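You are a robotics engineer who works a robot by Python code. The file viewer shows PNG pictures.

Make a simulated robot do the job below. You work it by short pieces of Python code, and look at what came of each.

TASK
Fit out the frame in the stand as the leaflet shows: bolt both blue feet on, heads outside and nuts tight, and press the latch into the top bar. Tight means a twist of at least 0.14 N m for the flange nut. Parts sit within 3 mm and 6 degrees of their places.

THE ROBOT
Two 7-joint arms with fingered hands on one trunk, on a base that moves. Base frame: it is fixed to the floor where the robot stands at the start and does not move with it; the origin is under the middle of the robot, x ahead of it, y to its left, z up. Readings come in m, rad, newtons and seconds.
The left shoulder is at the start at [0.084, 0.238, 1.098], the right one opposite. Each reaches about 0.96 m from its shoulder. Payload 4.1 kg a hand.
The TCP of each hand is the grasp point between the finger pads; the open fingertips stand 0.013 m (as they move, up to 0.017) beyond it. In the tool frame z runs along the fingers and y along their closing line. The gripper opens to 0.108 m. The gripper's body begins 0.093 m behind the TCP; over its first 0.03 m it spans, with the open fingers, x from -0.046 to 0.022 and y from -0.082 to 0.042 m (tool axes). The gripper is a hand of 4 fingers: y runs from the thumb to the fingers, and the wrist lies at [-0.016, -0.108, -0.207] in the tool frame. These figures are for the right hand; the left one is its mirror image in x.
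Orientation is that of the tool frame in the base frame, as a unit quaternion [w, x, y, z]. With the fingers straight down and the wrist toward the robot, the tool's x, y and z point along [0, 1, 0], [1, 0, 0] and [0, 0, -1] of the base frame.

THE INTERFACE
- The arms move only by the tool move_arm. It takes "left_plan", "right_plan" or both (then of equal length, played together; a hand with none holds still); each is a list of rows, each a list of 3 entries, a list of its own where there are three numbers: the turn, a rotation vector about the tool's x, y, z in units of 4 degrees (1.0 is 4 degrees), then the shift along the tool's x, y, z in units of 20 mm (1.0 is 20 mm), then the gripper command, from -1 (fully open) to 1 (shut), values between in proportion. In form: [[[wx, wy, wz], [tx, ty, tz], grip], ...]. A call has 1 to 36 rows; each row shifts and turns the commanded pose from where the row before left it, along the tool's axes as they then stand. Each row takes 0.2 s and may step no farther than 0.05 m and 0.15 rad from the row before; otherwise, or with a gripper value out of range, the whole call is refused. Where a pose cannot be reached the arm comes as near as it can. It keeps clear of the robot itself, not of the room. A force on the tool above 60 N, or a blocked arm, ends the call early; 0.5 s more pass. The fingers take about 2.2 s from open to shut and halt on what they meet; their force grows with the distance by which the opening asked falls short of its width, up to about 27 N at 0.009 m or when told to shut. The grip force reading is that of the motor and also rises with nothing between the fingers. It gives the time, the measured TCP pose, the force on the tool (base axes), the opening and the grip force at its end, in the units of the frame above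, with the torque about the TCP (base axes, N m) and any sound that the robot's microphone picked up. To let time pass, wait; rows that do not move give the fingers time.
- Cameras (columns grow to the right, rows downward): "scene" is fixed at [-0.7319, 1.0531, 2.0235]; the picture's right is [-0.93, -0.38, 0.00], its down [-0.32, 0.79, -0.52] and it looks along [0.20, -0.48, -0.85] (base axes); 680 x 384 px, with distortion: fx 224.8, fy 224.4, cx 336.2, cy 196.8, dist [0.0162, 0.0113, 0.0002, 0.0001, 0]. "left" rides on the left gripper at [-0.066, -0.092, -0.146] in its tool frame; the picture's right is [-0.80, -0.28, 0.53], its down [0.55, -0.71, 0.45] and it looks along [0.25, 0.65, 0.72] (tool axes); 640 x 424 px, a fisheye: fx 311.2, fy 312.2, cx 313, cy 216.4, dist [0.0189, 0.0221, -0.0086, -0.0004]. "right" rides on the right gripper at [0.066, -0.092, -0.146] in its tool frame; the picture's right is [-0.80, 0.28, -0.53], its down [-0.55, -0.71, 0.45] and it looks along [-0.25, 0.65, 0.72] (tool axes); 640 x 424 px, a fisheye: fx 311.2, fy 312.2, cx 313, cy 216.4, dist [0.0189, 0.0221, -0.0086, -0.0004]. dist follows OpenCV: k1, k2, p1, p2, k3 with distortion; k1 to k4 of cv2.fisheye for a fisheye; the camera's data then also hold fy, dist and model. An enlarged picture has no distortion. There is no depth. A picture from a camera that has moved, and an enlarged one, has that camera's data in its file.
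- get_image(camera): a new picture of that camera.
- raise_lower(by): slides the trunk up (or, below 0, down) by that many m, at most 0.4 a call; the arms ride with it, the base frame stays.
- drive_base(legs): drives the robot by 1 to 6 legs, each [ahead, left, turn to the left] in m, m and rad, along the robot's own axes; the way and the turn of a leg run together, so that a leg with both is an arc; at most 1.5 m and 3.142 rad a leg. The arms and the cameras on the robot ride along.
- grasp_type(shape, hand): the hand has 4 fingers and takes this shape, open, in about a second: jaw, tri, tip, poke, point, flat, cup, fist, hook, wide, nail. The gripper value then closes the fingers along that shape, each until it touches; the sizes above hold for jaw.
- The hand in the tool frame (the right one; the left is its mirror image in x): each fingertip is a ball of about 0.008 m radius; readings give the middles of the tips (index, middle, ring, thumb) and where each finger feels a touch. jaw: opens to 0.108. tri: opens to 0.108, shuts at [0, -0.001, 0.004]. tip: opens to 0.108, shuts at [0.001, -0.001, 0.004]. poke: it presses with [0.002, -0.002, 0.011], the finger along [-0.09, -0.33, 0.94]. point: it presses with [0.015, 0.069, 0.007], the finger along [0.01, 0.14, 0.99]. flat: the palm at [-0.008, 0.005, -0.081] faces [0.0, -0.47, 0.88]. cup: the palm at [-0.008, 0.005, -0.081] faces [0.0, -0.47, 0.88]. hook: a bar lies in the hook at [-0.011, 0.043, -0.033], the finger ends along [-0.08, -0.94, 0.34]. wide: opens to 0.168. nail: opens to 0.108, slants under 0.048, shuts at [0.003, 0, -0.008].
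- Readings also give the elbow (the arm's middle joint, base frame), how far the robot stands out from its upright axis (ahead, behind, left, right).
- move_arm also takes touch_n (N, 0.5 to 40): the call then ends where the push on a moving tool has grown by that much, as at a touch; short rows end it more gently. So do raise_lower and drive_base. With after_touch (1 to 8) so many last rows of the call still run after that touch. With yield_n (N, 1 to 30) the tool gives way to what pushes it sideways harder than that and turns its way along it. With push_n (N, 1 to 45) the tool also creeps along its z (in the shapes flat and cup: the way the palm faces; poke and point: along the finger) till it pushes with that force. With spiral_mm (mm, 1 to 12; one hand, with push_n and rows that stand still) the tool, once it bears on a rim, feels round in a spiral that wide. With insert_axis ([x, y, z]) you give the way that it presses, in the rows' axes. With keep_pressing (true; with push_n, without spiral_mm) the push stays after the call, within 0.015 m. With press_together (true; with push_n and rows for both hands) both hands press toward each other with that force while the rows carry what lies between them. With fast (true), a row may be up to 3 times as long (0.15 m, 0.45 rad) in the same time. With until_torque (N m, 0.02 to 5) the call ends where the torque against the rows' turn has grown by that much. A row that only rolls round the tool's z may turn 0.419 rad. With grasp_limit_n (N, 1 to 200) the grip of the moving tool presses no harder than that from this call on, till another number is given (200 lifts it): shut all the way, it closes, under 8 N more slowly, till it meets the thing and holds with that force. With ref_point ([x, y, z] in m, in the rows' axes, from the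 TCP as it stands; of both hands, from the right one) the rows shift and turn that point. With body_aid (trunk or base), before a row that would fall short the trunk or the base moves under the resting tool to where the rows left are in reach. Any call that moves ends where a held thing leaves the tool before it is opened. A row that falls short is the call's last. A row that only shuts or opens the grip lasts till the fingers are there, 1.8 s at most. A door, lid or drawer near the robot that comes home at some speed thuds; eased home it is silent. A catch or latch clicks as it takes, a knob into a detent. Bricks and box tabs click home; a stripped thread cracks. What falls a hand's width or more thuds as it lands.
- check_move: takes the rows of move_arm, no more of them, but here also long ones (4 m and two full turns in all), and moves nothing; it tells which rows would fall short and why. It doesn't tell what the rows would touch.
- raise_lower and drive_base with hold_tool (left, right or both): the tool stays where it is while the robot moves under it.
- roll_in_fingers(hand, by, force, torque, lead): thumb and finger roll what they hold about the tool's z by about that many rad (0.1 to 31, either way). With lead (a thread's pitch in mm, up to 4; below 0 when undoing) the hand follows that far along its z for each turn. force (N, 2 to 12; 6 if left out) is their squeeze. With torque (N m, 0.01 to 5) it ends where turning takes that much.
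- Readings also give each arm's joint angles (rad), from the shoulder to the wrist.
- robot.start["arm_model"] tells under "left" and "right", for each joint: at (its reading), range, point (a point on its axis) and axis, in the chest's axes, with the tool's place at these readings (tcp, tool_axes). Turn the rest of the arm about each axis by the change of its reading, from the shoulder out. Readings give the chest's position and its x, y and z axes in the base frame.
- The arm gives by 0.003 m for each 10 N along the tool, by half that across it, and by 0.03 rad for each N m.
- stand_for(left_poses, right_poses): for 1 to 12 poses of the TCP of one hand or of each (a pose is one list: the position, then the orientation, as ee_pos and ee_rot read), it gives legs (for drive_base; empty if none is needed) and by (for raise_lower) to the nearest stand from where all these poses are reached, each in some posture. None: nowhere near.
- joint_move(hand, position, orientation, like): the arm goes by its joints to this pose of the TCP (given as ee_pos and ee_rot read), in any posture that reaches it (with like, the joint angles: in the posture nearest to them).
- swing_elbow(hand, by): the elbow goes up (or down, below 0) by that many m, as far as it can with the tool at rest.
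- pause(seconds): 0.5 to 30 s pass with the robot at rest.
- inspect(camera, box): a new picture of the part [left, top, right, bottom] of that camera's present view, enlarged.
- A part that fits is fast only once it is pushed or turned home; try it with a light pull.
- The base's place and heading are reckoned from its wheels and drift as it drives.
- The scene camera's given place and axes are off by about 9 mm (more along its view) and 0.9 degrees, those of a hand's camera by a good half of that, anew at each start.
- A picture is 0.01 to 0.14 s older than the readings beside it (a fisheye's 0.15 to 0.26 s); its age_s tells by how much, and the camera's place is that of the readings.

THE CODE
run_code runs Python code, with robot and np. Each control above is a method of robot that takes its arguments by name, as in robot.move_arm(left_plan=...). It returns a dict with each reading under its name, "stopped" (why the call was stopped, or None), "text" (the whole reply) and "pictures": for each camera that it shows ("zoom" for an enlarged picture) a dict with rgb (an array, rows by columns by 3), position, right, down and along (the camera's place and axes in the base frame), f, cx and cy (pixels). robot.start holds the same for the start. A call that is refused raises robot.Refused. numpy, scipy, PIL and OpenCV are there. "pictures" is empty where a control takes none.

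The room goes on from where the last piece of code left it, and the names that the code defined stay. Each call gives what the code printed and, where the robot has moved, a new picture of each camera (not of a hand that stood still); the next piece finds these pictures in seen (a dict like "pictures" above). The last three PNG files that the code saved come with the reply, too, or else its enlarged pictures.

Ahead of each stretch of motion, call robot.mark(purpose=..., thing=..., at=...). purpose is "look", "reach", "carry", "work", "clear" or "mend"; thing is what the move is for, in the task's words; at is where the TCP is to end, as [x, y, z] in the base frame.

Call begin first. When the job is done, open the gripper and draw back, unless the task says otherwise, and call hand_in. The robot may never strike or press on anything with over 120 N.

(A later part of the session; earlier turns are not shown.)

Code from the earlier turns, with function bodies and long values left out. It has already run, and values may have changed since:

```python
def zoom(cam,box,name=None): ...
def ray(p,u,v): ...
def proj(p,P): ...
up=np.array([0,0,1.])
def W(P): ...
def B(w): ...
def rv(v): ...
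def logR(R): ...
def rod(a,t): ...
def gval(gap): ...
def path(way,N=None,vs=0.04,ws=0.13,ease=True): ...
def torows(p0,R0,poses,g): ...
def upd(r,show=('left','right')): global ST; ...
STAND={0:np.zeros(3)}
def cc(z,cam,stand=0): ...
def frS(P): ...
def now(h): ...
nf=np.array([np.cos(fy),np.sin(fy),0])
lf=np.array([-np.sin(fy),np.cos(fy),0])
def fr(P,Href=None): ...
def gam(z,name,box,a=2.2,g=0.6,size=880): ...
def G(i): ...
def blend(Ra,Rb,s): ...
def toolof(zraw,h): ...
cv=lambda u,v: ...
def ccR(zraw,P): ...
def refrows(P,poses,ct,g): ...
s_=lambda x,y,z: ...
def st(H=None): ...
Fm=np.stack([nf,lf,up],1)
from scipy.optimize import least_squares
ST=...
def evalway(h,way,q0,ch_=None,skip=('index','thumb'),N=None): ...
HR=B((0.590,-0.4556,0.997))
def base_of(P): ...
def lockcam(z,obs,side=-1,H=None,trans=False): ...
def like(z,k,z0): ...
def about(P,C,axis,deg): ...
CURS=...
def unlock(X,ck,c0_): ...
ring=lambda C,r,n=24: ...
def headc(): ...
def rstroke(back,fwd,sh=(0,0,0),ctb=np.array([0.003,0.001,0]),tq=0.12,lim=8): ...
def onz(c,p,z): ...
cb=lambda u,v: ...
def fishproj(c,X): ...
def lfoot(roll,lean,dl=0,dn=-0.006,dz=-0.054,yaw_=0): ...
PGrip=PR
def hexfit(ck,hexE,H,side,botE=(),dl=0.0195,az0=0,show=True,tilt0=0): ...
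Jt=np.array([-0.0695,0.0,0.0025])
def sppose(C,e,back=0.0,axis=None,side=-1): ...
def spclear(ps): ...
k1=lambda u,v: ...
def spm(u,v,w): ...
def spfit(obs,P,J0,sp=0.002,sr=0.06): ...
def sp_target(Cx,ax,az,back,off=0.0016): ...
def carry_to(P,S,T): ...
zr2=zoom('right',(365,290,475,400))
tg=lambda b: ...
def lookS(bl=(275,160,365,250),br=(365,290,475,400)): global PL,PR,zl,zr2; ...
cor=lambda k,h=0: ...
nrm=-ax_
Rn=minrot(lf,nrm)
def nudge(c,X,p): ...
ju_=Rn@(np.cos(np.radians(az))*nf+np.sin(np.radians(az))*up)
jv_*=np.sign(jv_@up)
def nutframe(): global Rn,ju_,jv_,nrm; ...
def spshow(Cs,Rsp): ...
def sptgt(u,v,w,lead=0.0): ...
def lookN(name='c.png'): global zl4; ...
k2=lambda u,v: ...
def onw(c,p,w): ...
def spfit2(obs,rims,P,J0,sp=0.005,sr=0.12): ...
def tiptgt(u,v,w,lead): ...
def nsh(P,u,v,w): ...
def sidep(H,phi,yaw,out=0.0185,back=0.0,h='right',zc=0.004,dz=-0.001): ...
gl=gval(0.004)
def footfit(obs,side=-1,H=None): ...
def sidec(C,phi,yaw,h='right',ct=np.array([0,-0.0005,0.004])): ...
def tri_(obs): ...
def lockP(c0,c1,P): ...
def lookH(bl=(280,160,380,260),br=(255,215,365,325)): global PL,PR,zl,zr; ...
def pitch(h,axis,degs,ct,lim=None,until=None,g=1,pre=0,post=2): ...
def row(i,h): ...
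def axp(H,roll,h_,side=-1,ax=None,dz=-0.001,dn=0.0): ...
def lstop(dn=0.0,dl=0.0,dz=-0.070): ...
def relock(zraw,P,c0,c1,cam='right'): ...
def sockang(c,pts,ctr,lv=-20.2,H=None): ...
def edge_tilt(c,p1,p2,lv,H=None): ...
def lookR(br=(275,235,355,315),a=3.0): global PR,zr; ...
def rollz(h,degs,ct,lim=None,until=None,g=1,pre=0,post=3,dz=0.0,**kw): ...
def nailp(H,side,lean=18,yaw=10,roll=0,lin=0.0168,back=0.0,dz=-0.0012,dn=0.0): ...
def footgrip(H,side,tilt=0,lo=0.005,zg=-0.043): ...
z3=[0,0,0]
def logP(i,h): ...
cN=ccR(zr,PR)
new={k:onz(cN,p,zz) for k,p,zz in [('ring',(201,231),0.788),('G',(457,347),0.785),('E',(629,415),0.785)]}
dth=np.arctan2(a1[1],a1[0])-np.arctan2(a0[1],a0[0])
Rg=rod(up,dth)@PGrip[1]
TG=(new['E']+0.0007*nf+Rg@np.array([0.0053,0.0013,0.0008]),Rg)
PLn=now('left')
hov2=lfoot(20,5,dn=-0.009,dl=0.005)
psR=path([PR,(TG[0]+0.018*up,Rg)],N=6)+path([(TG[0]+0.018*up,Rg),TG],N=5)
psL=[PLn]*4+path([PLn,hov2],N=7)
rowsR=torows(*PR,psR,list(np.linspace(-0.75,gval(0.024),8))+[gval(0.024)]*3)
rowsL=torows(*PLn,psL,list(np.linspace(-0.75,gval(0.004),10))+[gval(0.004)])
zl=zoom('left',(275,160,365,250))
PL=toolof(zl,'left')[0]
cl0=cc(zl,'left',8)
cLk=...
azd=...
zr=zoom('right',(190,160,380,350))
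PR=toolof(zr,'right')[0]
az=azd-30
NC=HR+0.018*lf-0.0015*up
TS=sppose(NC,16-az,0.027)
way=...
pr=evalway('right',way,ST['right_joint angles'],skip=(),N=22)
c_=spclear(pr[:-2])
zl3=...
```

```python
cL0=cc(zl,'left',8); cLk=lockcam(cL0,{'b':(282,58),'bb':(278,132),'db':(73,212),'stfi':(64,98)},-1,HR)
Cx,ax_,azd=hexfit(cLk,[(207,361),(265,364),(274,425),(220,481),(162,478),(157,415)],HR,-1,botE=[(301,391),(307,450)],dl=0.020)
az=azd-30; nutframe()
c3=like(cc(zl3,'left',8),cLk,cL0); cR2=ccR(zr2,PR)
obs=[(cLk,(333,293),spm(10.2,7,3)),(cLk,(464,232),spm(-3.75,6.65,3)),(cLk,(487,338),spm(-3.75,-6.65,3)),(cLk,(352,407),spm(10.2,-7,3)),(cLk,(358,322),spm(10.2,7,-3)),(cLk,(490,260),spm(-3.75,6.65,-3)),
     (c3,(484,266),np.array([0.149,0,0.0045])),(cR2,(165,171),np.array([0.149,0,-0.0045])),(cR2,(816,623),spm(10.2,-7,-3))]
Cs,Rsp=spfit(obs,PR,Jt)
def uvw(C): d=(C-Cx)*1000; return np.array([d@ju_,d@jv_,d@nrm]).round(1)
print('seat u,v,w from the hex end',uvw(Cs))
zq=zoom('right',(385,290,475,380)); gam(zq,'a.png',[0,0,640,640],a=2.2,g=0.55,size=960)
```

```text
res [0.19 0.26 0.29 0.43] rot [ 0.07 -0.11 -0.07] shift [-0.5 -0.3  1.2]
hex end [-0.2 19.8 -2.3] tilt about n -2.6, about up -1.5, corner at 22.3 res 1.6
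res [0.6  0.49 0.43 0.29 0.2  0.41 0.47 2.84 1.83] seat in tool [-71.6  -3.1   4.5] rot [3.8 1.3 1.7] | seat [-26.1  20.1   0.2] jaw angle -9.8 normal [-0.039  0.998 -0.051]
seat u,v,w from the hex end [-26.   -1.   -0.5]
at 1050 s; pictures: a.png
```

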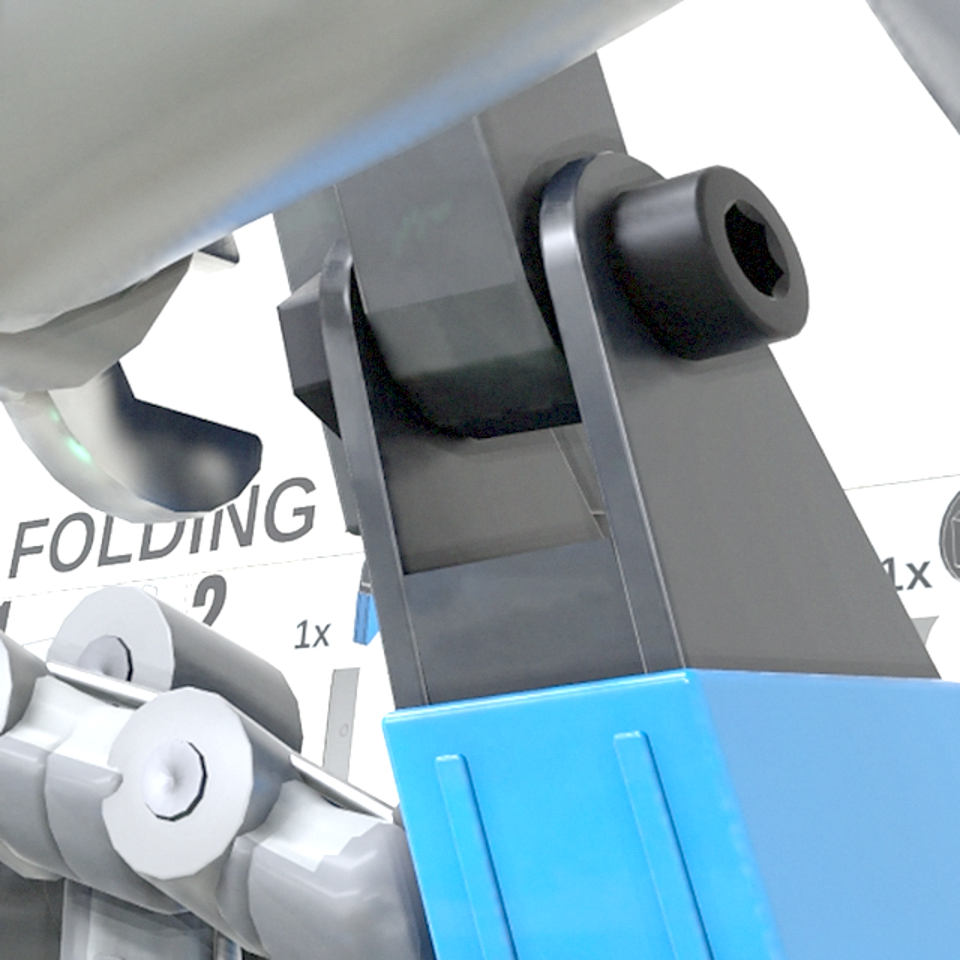

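```python
def lockpts(z,pts,sr=0.008,sp=0.002):
    def mk(x):
        q=dict(z); Rm=rv(x[:3]); q['position']=z['position']+x[3:6]
        for k_ in ('right','down','along'): q[k_]=Rm@z[k_]
        return q
    def f(x):
        q=mk(x); r=[]
        for X,p,w in pts:
            o,d=ray(q,*cv(*p)); Y=X-o; r+=list((Y-d*(Y@d))/(0.0003*w))
        return np.r_[r,x[:3]/sr,x[3:]/sp]
    s=least_squares(f,np.zeros(6),x_scale=1e-3,loss='soft_l1'); print('res',np.round(np.linalg.norm(s.fun[:-6].reshape(-1,3),axis=1),1),'rot',np.degrees(s.x[:3]).round(2),'shift',(s.x[3:]@Fm*1000).round(1)); return mk(s.x)
cq0=ccR(zq,PR)
def ncorner(ang,h=0): return Cx+0.00742*(Rn@(np.cos(np.radians(ang))*nf+np.sin(np.radians(ang))*up))+h*ax_
print([((proj(cq0,ncorner(azd+a))[0]+0.5)*1.5).round(0).tolist() for a in (120,180,240,300)])
Xti,e=tri_([(cLk,(390,669)),(cq0,(386,717))]); Xto,e2=tri_([(cLk,(521,780)),(cq0,(690,670))]); print(fr(Xti,HR),e,fr(Xto,HR),e2)
cq=lockpts(cq0,[(ncorner(azd+180),(278,305),1),(ncorner(azd+240),(294,392),1),(Cx+0.040*ax_,(757,250),2)])
Xti,e=tri_([(cLk,(390,669)),(cq,(386,717))]); Xto,e2=tri_([(cLk,(521,780)),(cq,(690,670))]); print(fr(Xti,HR),e,fr(Xto,HR),e2)
obs2=obs[:7]+[(like(cR2,cq,cq0),(165,171),np.array([0.149,0,-0.0045])),(cq,(262,437),spm(10.2,-7,-3)),(cq,(135,400),spm(-3.75,-6.65,-3)),(cq,(238,262),spm(10.2,7,-3))]
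Cs,Rsp=spfit(obs2,PR,Jt); print('seat u,v,w from the hex end',uvw(Cs),'normal of nut',W(nrm).round(3),'az',az)
```

```text
[[291.0, 315.0], [307.0, 405.0], [368.0, 461.0], [411.0, 425.0]]
[-15.6  12.1 -29. ] [np.float64(0.5), np.float64(0.5)] [-15.2 -13.8 -27.3] [np.float64(0.5), np.float64(0.5)]
res [ 7.  12.2  6.8] rot [-1.57 -0.06 -0.25] shift [ 1.   0.4 -0.9]
[-15.5  12.2 -32.2] [np.float64(2.3), np.float64(2.3)] [-15.1 -13.9 -30.1] [np.float64(2.0), np.float64(2.0)]
res [0.37 0.22 0.58 0.59 0.68 0.97 1.46 0.82 5.12 4.55 5.2 ] seat in tool [-72.3  -3.5   4.4] rot [2.  0.  0.4] | seat [-25.7  20.1  -0.4] jaw angle -8.5 normal [-0.005  0.999 -0.031]
seat u,v,w from the hex end [-25.5  -1.5  -0.5] normal of nut [ 0.033  0.998 -0.045] az -7.651064589140333
at 1050 s; pictures: none, as the robot has not moved
```

```python
cq=lockpts(cq0,[(ncorner(azd+120),(278,305),1),(ncorner(azd+180),(294,392),1),(Cx+0.040*ax_,(757,250),3)])
Xti,e=tri_([(cLk,(390,669)),(cq,(386,717))]); Xto,e2=tri_([(cLk,(521,780)),(cq,(690,670))]); print(fr(Xti,HR),e,fr(Xto,HR),e2)
for nm,a,b in (('lower tip far',(377,440),(262,437)),('upper tip far',(358,322),(238,262))):
    X,e=tri_([(cLk,a),(cq,b)]); print(nm,uvw(X),e)
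obs2=obs[:7]+[(like(cR2,cq,cq0),(165,171),np.array([0.149,0,-0.0045])),(cq,(262,437),spm(10.2,-7,-3)),(cq,(135,400),spm(-3.75,-6.65,-3)),(cq,(238,262),spm(10.2,7,-3))]
Cs,Rsp=spfit(obs2,PR,Jt); print('seat u,v,w from the hex end',uvw(Cs),'normal of nut',W(nrm).round(3),'az',az)
```

```text
res [0.4 0.4 0.6] rot [-0.08  0.07 -0.11] shift [ 0.5 -0.1 -0.5]
[-15.4  11.8 -29.4] [np.float64(0.1), np.float64(0.1)] [-15.  -14.2 -27.7] [np.float64(0.1), np.float64(0.1)]
lower tip far [-15.   -8.5  -3. ] [np.float64(0.3), np.float64(0.3)]
upper tip far [-14.7   5.7  -3.1] [np.float64(0.5), np.float64(0.5)]
res [0.21 0.14 0.28 0.12 0.57 0.81 0.43 1.89 0.65 0.27 0.68] seat in tool [-71.9  -3.1   4.2] rot [2.3 1.  1.6] | seat [-25.9  19.8   0.1] jaw angle -9.6 normal [-0.023  0.999 -0.029]
seat u,v,w from the hex end [-25.7  -1.1  -0.8] normal of nut [ 0.033  0.998 -0.045] az -7.651064589140333
at 1050 s; pictures: none, as the robot has not moved
```

```python
ax_=-(0.012*nf+0.999*lf-0.04*up); ax_/=np.linalg.norm(ax_); nutframe()
def spT(u,v,w,lead=0.0): return sptgt(u,v,w+2.5,lead)   # w: the spanner's middle plane from the hex end
Cs2=Cs-0.0002*jv_+0.0004*nrm
Pa=carry_to(PR,(Cs2,Rsp),spT(-22,0,-1.7)); Pb=carry_to(PR,(Cs2,Rsp),spT(-16.5,0,-1.7))
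print(np.degrees(logR(PR[1].T@Pb[1])).round(1),fr(Pb[0],HR))
robot.mark(purpose='work',thing='right flange nut',at=base_of(carry_to(PR,(Cs2,Rsp),spT(-2.5,0,-1.7))[0]))
upd(robot.move_arm(right_plan=torows(PR[0],PR[1],path([PR,Pa],N=3)+path([Pa,Pb],N=2)+[Pb],1.0)),()); st(HR)
def look3(bl=(280,175,360,255),br=(370,290,450,370)):
    global zl,PL,zq,PR
    zl=zoom('left',bl); PL=toolof(zl,'left')[0]; gam(zl,'a.png',[0,0,640,640],a=1.5,g=0.55,size=960)
    zq=zoom('right',br); PR=toolof(zq,'right')[0]; gam(zq,'b.png',[0,0,640,640],a=2.2,g=0.55,size=960)
look3()
```

```text
[-0.4 -2.4 -2. ] [-82.2  17.   30.1]
t 1051.4 stopped: None
  > right_touch: [[0.0093, 0.0061, 0.0041], [-0.009, 0.0044, 0.003], -, [-0.0001, -0.0077, 0.0028]]
  > right joints allow a turn about the tool's z of: [1.047, -6.283]
left [ -9.4  23.8 -54. ] gap 0.0048 gf 0.1 F [0.12 0.07 0.3 ] T [-0.01  0.01 -0.01] touch None
right [-81.8  17.6  27.5] gap 0.0105 gf 9.2 F [-0.17  0.15 -0.4 ] T [-0.02 -0.    0.02] touch [[0.0093, 0.0061, 0.0041], [-0.009, 0.0044, 0.003], None, [-0.0001, -0.0077, 0.0028]]
at 1053 s; pictures: scene, right, a.png, b.png
```

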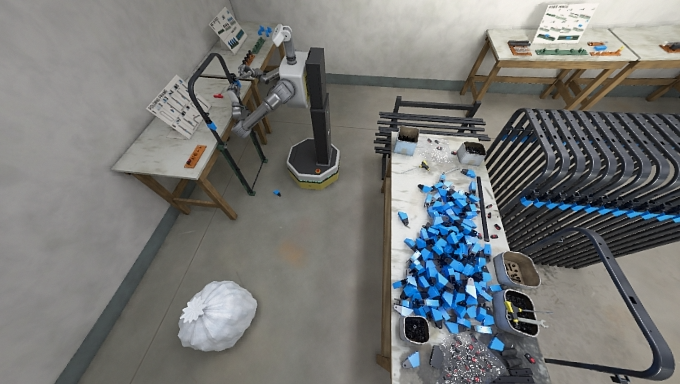

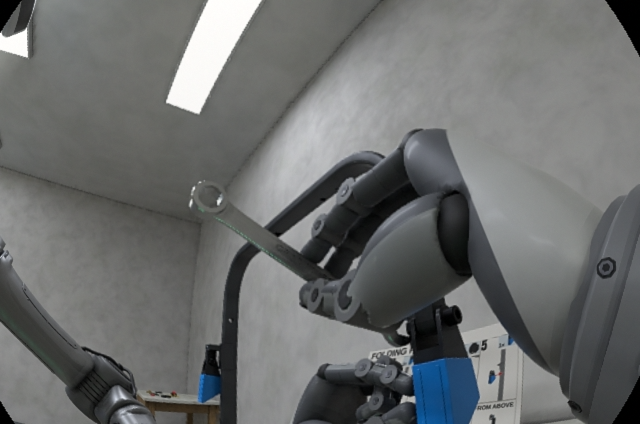

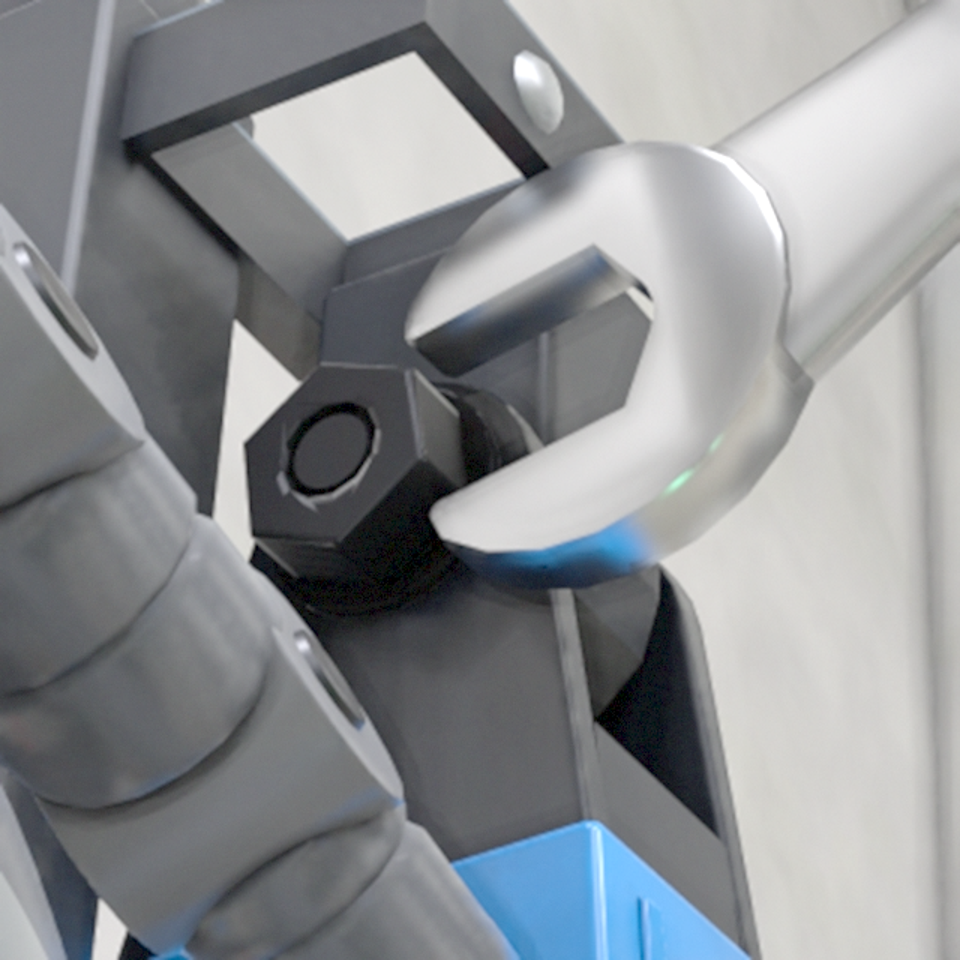

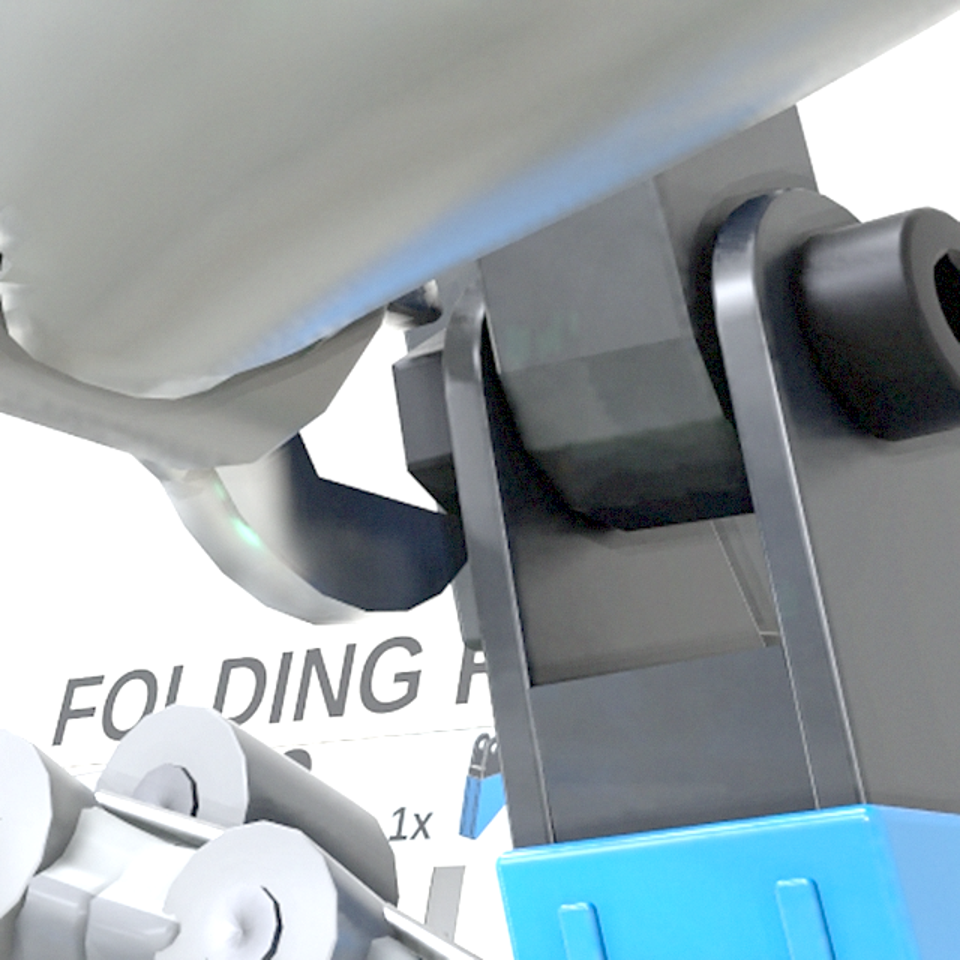

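```python
cL0=cc(zl,'left',8); cLk=lockcam(cL0,{'bb':(427,24),'db':(122,140),'stfi':(112,-26)} if False else {'bb':(427,24),'db':(122,140)},-1,HR)
axk=ax_.copy()
Cx,ax2,azd=hexfit(cLk,[(320,364),(410,368),(420,456),(340,543),(252,536),(245,443)],HR,-1,botE=[(460,410),(466,485)],dl=0.020)
az=azd-30; nutframe()
cq0=ccR(zq,PR); cq=lockpts(cq0,[(ncorner(azd+120),(392,366),1),(ncorner(azd+180),(408,470),1)])
X,e=tri_([(cLk,(594,822)),(cq,(498,855))]); print('blue corner',fr(X,HR),e)
obs=[(cLk,(413,340),spm(10.2,7,3)),(cLk,(595,245),spm(-3.75,6.65,3)),(cLk,(624,406),spm(-3.75,-6.65,3)),(cLk,(432,508),spm(10.2,-7,3)),(cLk,(450,377),spm(10.2,7,-3)),(cLk,(632,288),spm(-3.75,6.65,-3)),(cq,(317,477),spm(-3.75,-6.65,-3)),(cq,(441,314),spm(10.2,7,-3))]
Cs,Rsp=spfit(obs,PR,np.array([-0.0719,-0.0031,0.0042])); print('seat u,v,w from the hex end',uvw(Cs),'az',az)
for nm,m in (('upper tip',spm(10.2,6.75,-3)),('lower tip',spm(10.2,-6.75,-3))): print(nm,uvw(Cs+Rsp@m))
```

```text
res [0.15 0.13] rot [-0.05 -0.06 -0.07] shift [-1.1  0.4  0.4]
hex end [-0.1 19.9 -2.1] tilt about n -2.3, about up -0.9, corner at 21.9 res 4.0
res [0.5 0.5] rot [ 0.12 -0.05 -0.04] shift [-0.1 -0.2  0.5]
blue corner [-15.3  11.6 -29.1] [np.float64(0.1), np.float64(0.1)]
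res [0.56 0.39 0.09 0.06 0.52 0.49 0.36 0.33] seat in tool [-70.4  -2.2   3.4] rot [ 3.1 -1.   3. ] | seat [-17.3  18.1  -0.8] jaw angle -9.1 normal [ 0.044  0.997 -0.068]
seat u,v,w from the hex end [-17.2  -1.2  -2.1] az -8.092300499463448
upper tip [-7.   5.5 -5.2]
lower tip [-7.2 -8.  -5.5]
at 1053 s; pictures: none, as the robot has not moved
```

```python
rows=[[z3,nsh(PR,1.0,1.2,0.6),1.0],[z3,nsh(PR,1.5,0,0),1.0]]+[[z3,nsh(PR,2.0,0,0),1.0]]*6+[[z3,z3,1.0]]
upd(robot.move_arm(right_plan=rows,touch_n=5),()); st(HR); look3()
```

```text
t 1058.0 stopped: None
  > right_touch: [[0.0101, 0.0061, 0.0042], [-0.009, 0.0048, 0.0034], -, [-0.0004, -0.0078, 0.0028]]
  > right joints allow a turn about the tool's z of: [1.222, -6.283]
left [ -9.3  23.9 -54.1] gap 0.0048 gf 0.0 F [-0.43  0.33  0.3 ] T [0.01 0.01 0.01] touch None
right [-66.7  17.6  27.5] gap 0.0106 gf 9.1 F [ 0.22  0.04 -0.7 ] T [-0.01  0.04  0.  ] touch [[0.0101, 0.0061, 0.0042], [-0.009, 0.0048, 0.0034], None, [-0.0004, -0.0078, 0.0028]]
at 1059 s; pictures: scene, right, a.png, b.png
```

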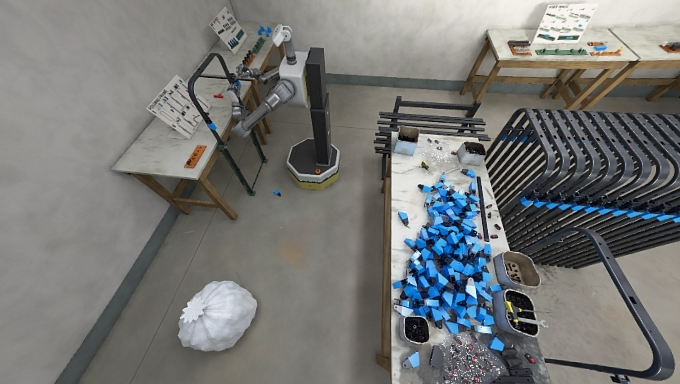

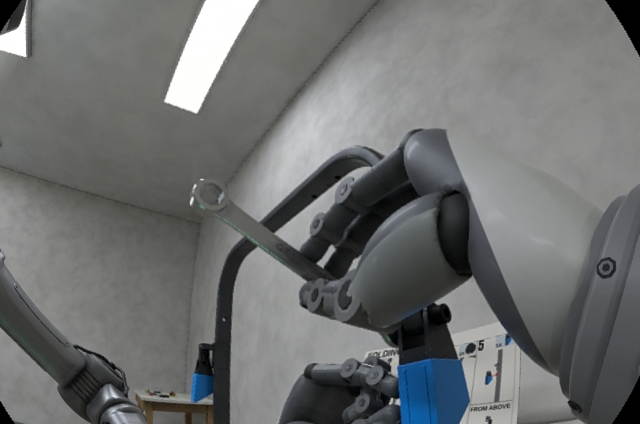

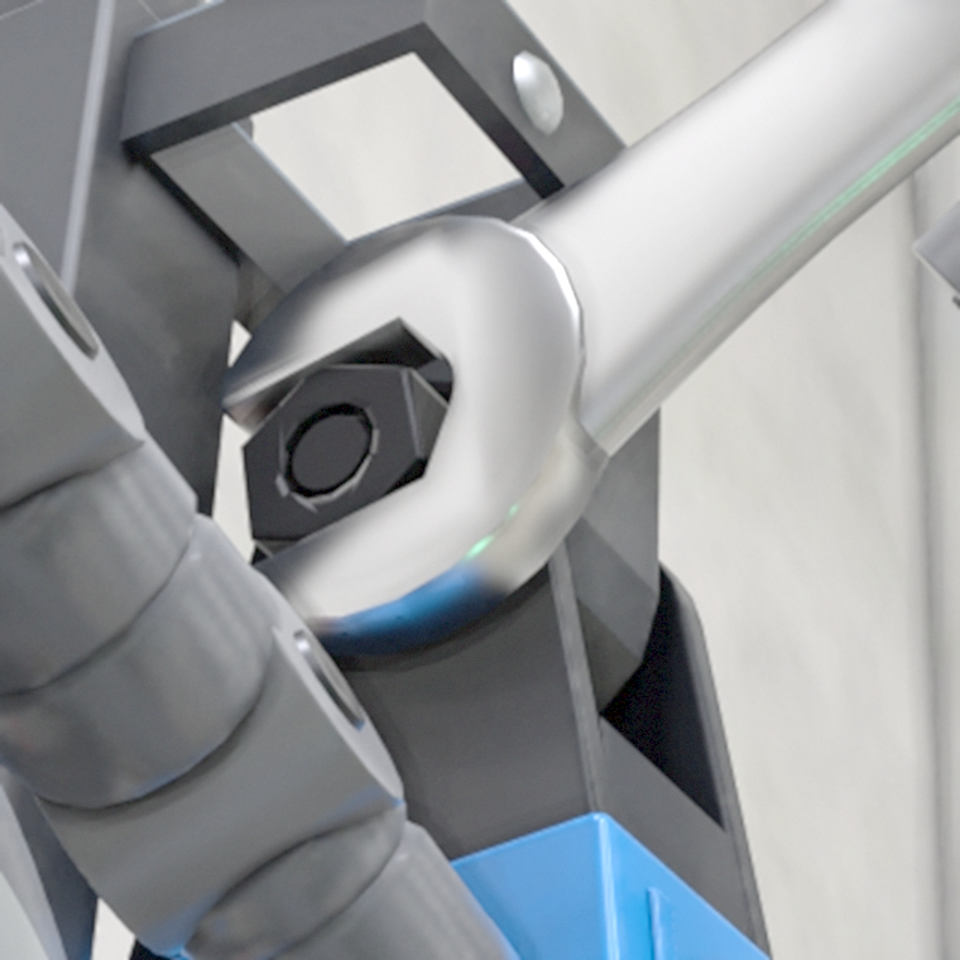

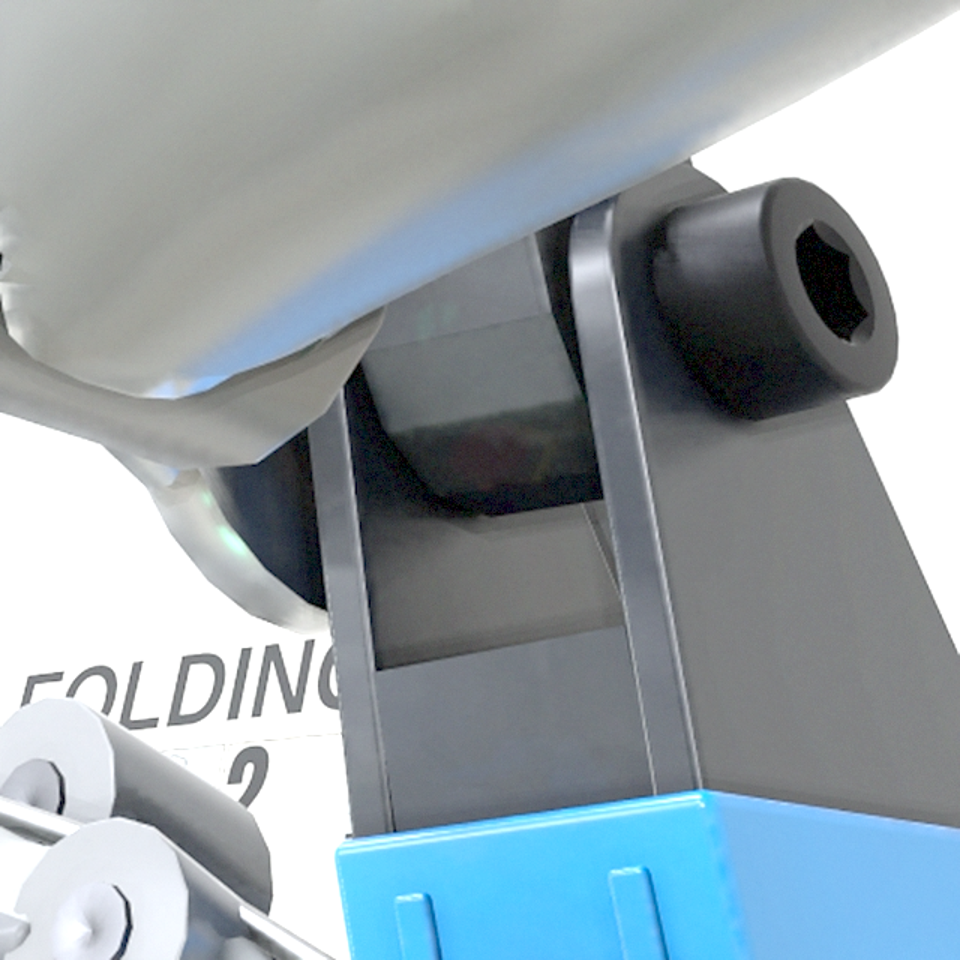

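```python
PLn=now('left'); TLp=lfoot(12,5,dn=-0.002,dl=0.0015)
robot.mark(purpose='work',thing='right blue foot',at=base_of(TLp[0]))
upd(robot.move_arm(left_plan=torows(*PLn,path([PLn,TLp],N=3),gl)),())
upd(robot.move_arm(left_plan=[[z3,z3,gl]]*7,push_n=9,keep_pressing=True),()); st(HR); look3()
```

```text
t 1063.5 stopped: None
  > left_touch: [[-0.0044, 0.0109, 0.0133], -, -, -]
  > right_touch: [[0.0098, 0.0065, 0.004], [-0.0091, 0.0049, 0.004], -, [0.0006, -0.0081, 0.0032]]
  > left joints allow a turn about the tool's z of: [6.283, -4.363]
t 1065.5 stopped: None
  > left_touch: [[-0.0037, 0.0103, 0.0126], -, -, -]
  > right_touch: [[0.0093, 0.0055, 0.0032], [-0.0091, 0.005, 0.0029], -, [-0.0002, -0.008, 0.0033]]
  > left joints allow a turn about the tool's z of: [6.283, -4.363]
left [ -2.9  21.9 -53.7] gap 0.0055 gf 0.0 F [-0.66  8.07 -1.  ] T [-0.13 -0.03  0.  ] touch [[-0.0037, 0.0103, 0.0126], None, None, None]
right [-66.9  16.8  27.7] gap 0.0114 gf 8.5 F [ 1.52  0.61 -1.  ] T [-0.02  0.01  0.01] touch [[0.0093, 0.0055, 0.0032], [-0.0091, 0.005, 0.0029], None, [-0.0002, -0.008, 0.0033]]
at 1067 s; pictures: scene, left, a.png, b.png
```

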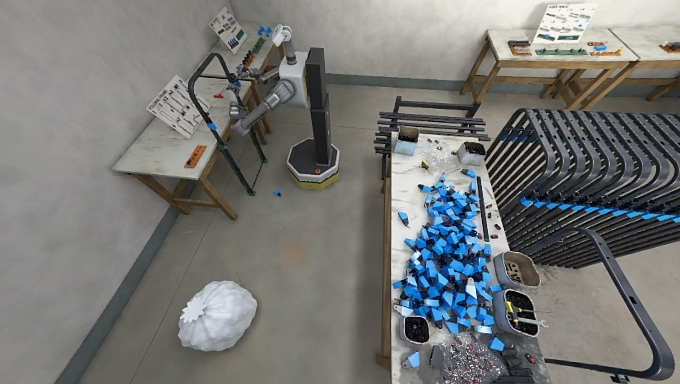

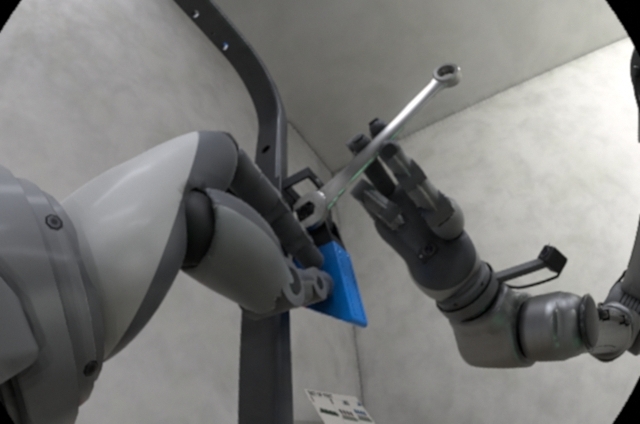

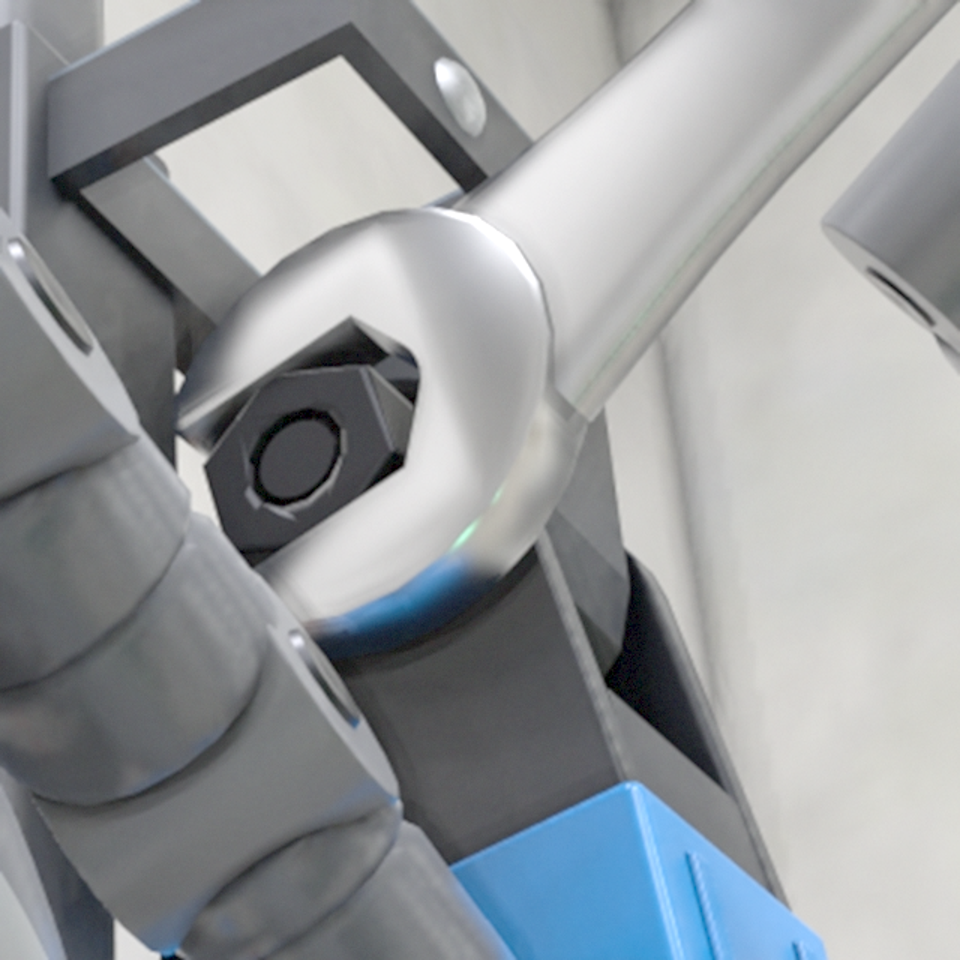

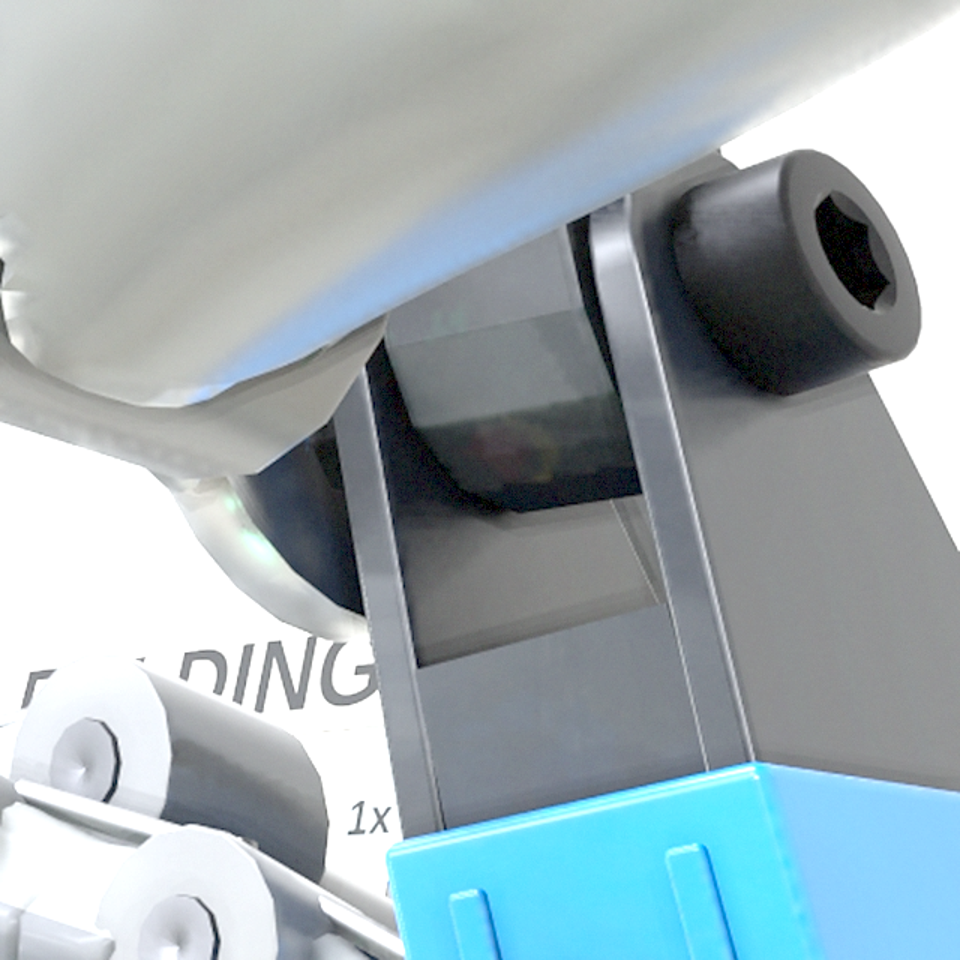

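```python
Cn=HR+1e-3*(0.2*nf+17*lf-2.2*up)
def crank(degs,C,axis,h='right',shift=None,post=4,**kw):
    P=now(h) if shift is None else now(h); ct=P[1].T@(C-P[0]); sh=np.zeros(3) if shift is None else shift
    ps=[about((P[0]+sh,P[1]),C+sh,axis,a) for a in np.cumsum(degs)]
    rows=refrows(P,ps,ct,1.0)+[[z3,z3,1.0]]*post
    r=upd(robot.move_arm(**{h+'_plan':rows},ref_point=[float(v) for v in ct],**kw),()); P2=now(h)
    Rz=rod(up,STAND[CURS][2]); out={}
    for hh in ('left','right'):
        F=Rz@np.array(r.get(hh+'_mean force',ST[hh+'_force'])); T=Rz@np.array(ST[hh+'_torque']); p=frS((np.array(ST[hh+'_ee_pos']),np.eye(3)))[0]
        print(hh,'mean F',W(F).round(2),'torque about the bolt: by force %.3f, with the wrist torque %.3f'%(np.cross(p-C,F)@axis,(np.cross(p-C,F)+T)@axis))
    print('turned %.1f'%np.degrees(logR(P2[1]@P[1].T)@axis)); return r
robot.mark(purpose='work',thing='right flange nut',at=base_of(about(PR,Cn,-lf,15)[0]))
r=crank([2,3.5,4,3.5,2],Cn,-lf,shift=-0.0008*lf); st(HR); look3()
```

```text
t 1070.1 stopped: None
  > left_touch: [[-0.004, 0.0119, 0.0139], -, -, -]
  > right_touch: [[0.0103, 0.007, 0.0038], [-0.0082, 0.0052, 0.0049], -, [0.0, -0.0083, 0.0026]]
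  > right joints allow a turn about the tool's z of: [1.571, -6.283]
left mean F [ 0.24  9.56 -2.73] torque about the bolt: by force 0.014, with the wrist torque -0.025
right mean F [-0.93 -0.    0.23] torque about the bolt: by force -0.006, with the wrist torque -0.045
turned 15.2
left [ -1.6  23.2 -54.7] gap 0.0042 gf 0.0 F [-0.66  9.94 -2.4 ] T [-0.1   0.04 -0.02] touch [[-0.004, 0.0119, 0.0139], None, None, None]
right [-72.   15.9   9.1] gap 0.0106 gf 8.6 F [-1.64  1.18 -0.5 ] T [ 0.01  0.04 -0.01] touch [[0.0103, 0.007, 0.0038], [-0.0082, 0.0052, 0.0049], None, [0.0, -0.0083, 0.0026]]
at 1071 s; pictures: scene, right, a.png, b.png
```

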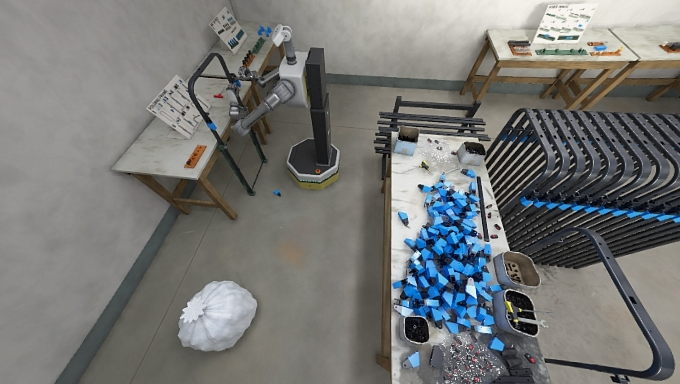

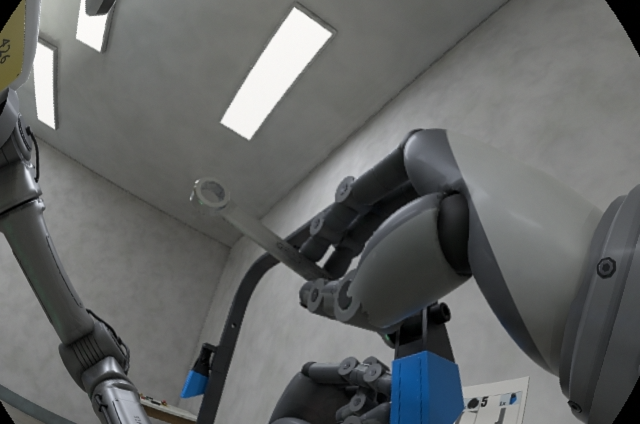

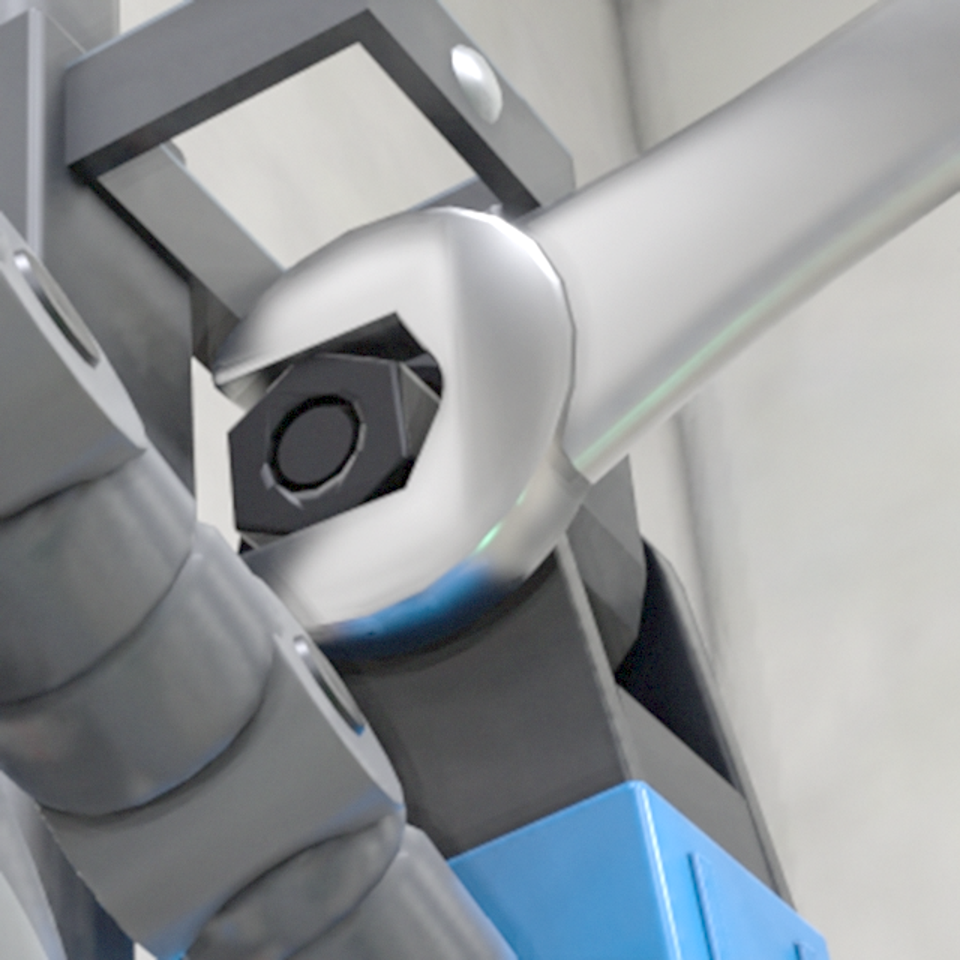

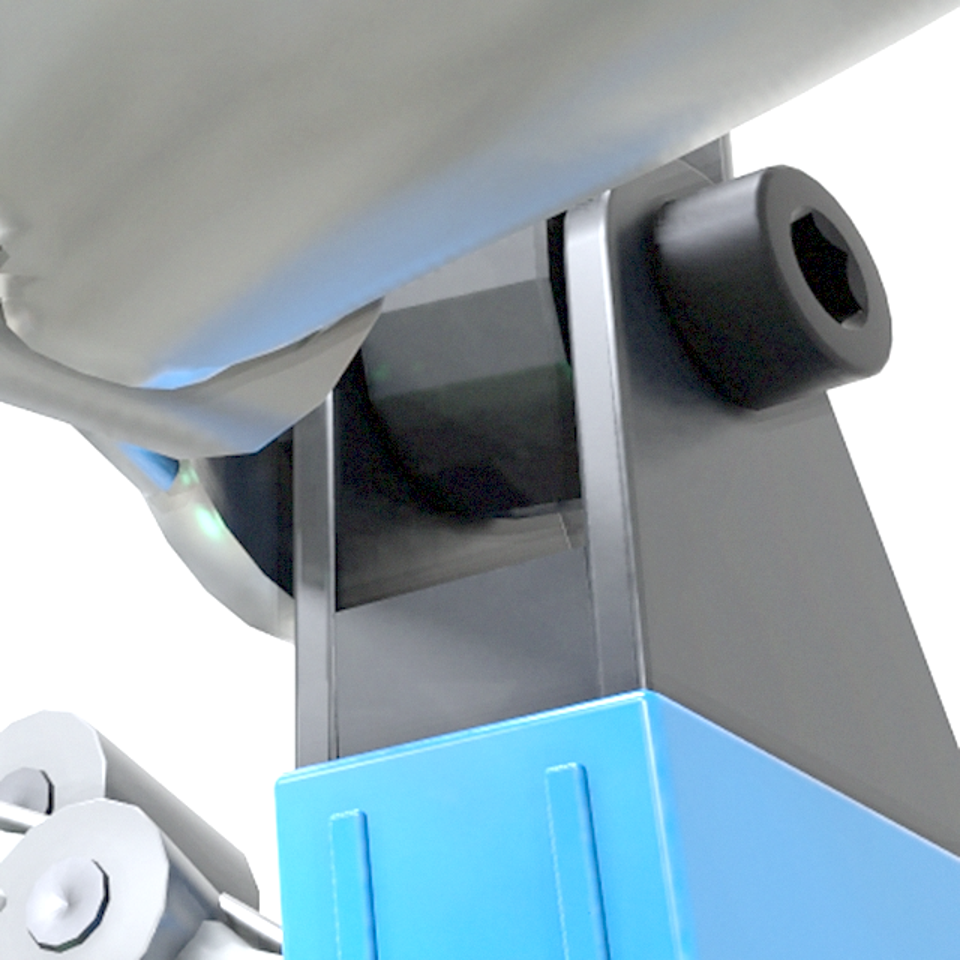

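```python
zq_a,PR_a,zl_a=zq,PR,zl
upd(robot.move_arm(left_plan=[[z3,z3,gl]]*9,push_n=24,keep_pressing=True),()); st(HR)
zq_b=zoom('right',(400,285,460,345)); PR_b=toolof(zq_b,'right')[0]; gam(zq_b,'c.png',[0,0,640,640],a=3,g=0.55,size=960)
r=crank([2,3.5,4,3.5,2],Cn,-lf,shift=-0.0004*lf); st(HR); look3(br=(400,285,460,345))
```

```text
t 1076.9 stopped: None
  > left_touch: [[-0.0054, 0.0094, 0.0121], -, -, [-0.0048, -0.0109, 0.012]]
  > right_touch: [[0.0106, 0.0066, 0.0045], [-0.0077, 0.0045, 0.0034], -, [-0.0002, -0.0066, 0.0029]]
  > left joints allow a turn about the tool's z of: [6.283, -4.363]
left [ -1.   20.8 -52.6] gap 0.0057 gf 0.1 F [ 1.07 22.85  0.6 ] T [-0.22 -0.01 -0.07] touch [[-0.0054, 0.0094, 0.0121], None, None, [-0.0048, -0.0109, 0.012]]
right [-72.3  18.1   8.6] gap 0.0107 gf 9.2 F [-0.04  0.22 -0.7 ] T [-0.02  0.03  0.01] touch [[0.0106, 0.0066, 0.0045], [-0.0077, 0.0045, 0.0034], None, [-0.0002, -0.0066, 0.0029]]
t 1080.9 stopped: None
  > left_touch: [[-0.0037, 0.0114, 0.0128], -, -, -]
  > right_touch: [[0.0101, 0.0075, 0.0043], [-0.0078, 0.0059, 0.0039], -, [-0.0002, -0.0071, 0.003]]
  > right joints allow a turn about the tool's z of: [1.92, -6.283]
left mean F [-0.49 23.31 -3.37] torque about the bolt: by force -0.029, with the wrist torque 0.043
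right mean F [-0.02 -0.92  0.33] torque about the bolt: by force -0.024, with the wrist torque -0.101
turned 15.0
left [ -1.4  21.1 -53.5] gap 0.0062 gf 0.1 F [-0.8  22.85 -4.1 ] T [-0.23 -0.07 -0.04] touch [[-0.0037, 0.0114, 0.0128], None, None, None]
right [-72.9  16.1 -10.1] gap 0.0107 gf 8.9 F [ 0.91 -0.46  0.2 ] T [ 0.02  0.08 -0.04] touch [[0.0101, 0.0075, 0.0043], [-0.0078, 0.0059, 0.0039], None, [-0.0002, -0.0071, 0.003]]
at 1082 s; pictures: scene, right, c.png, a.png, b.png
```

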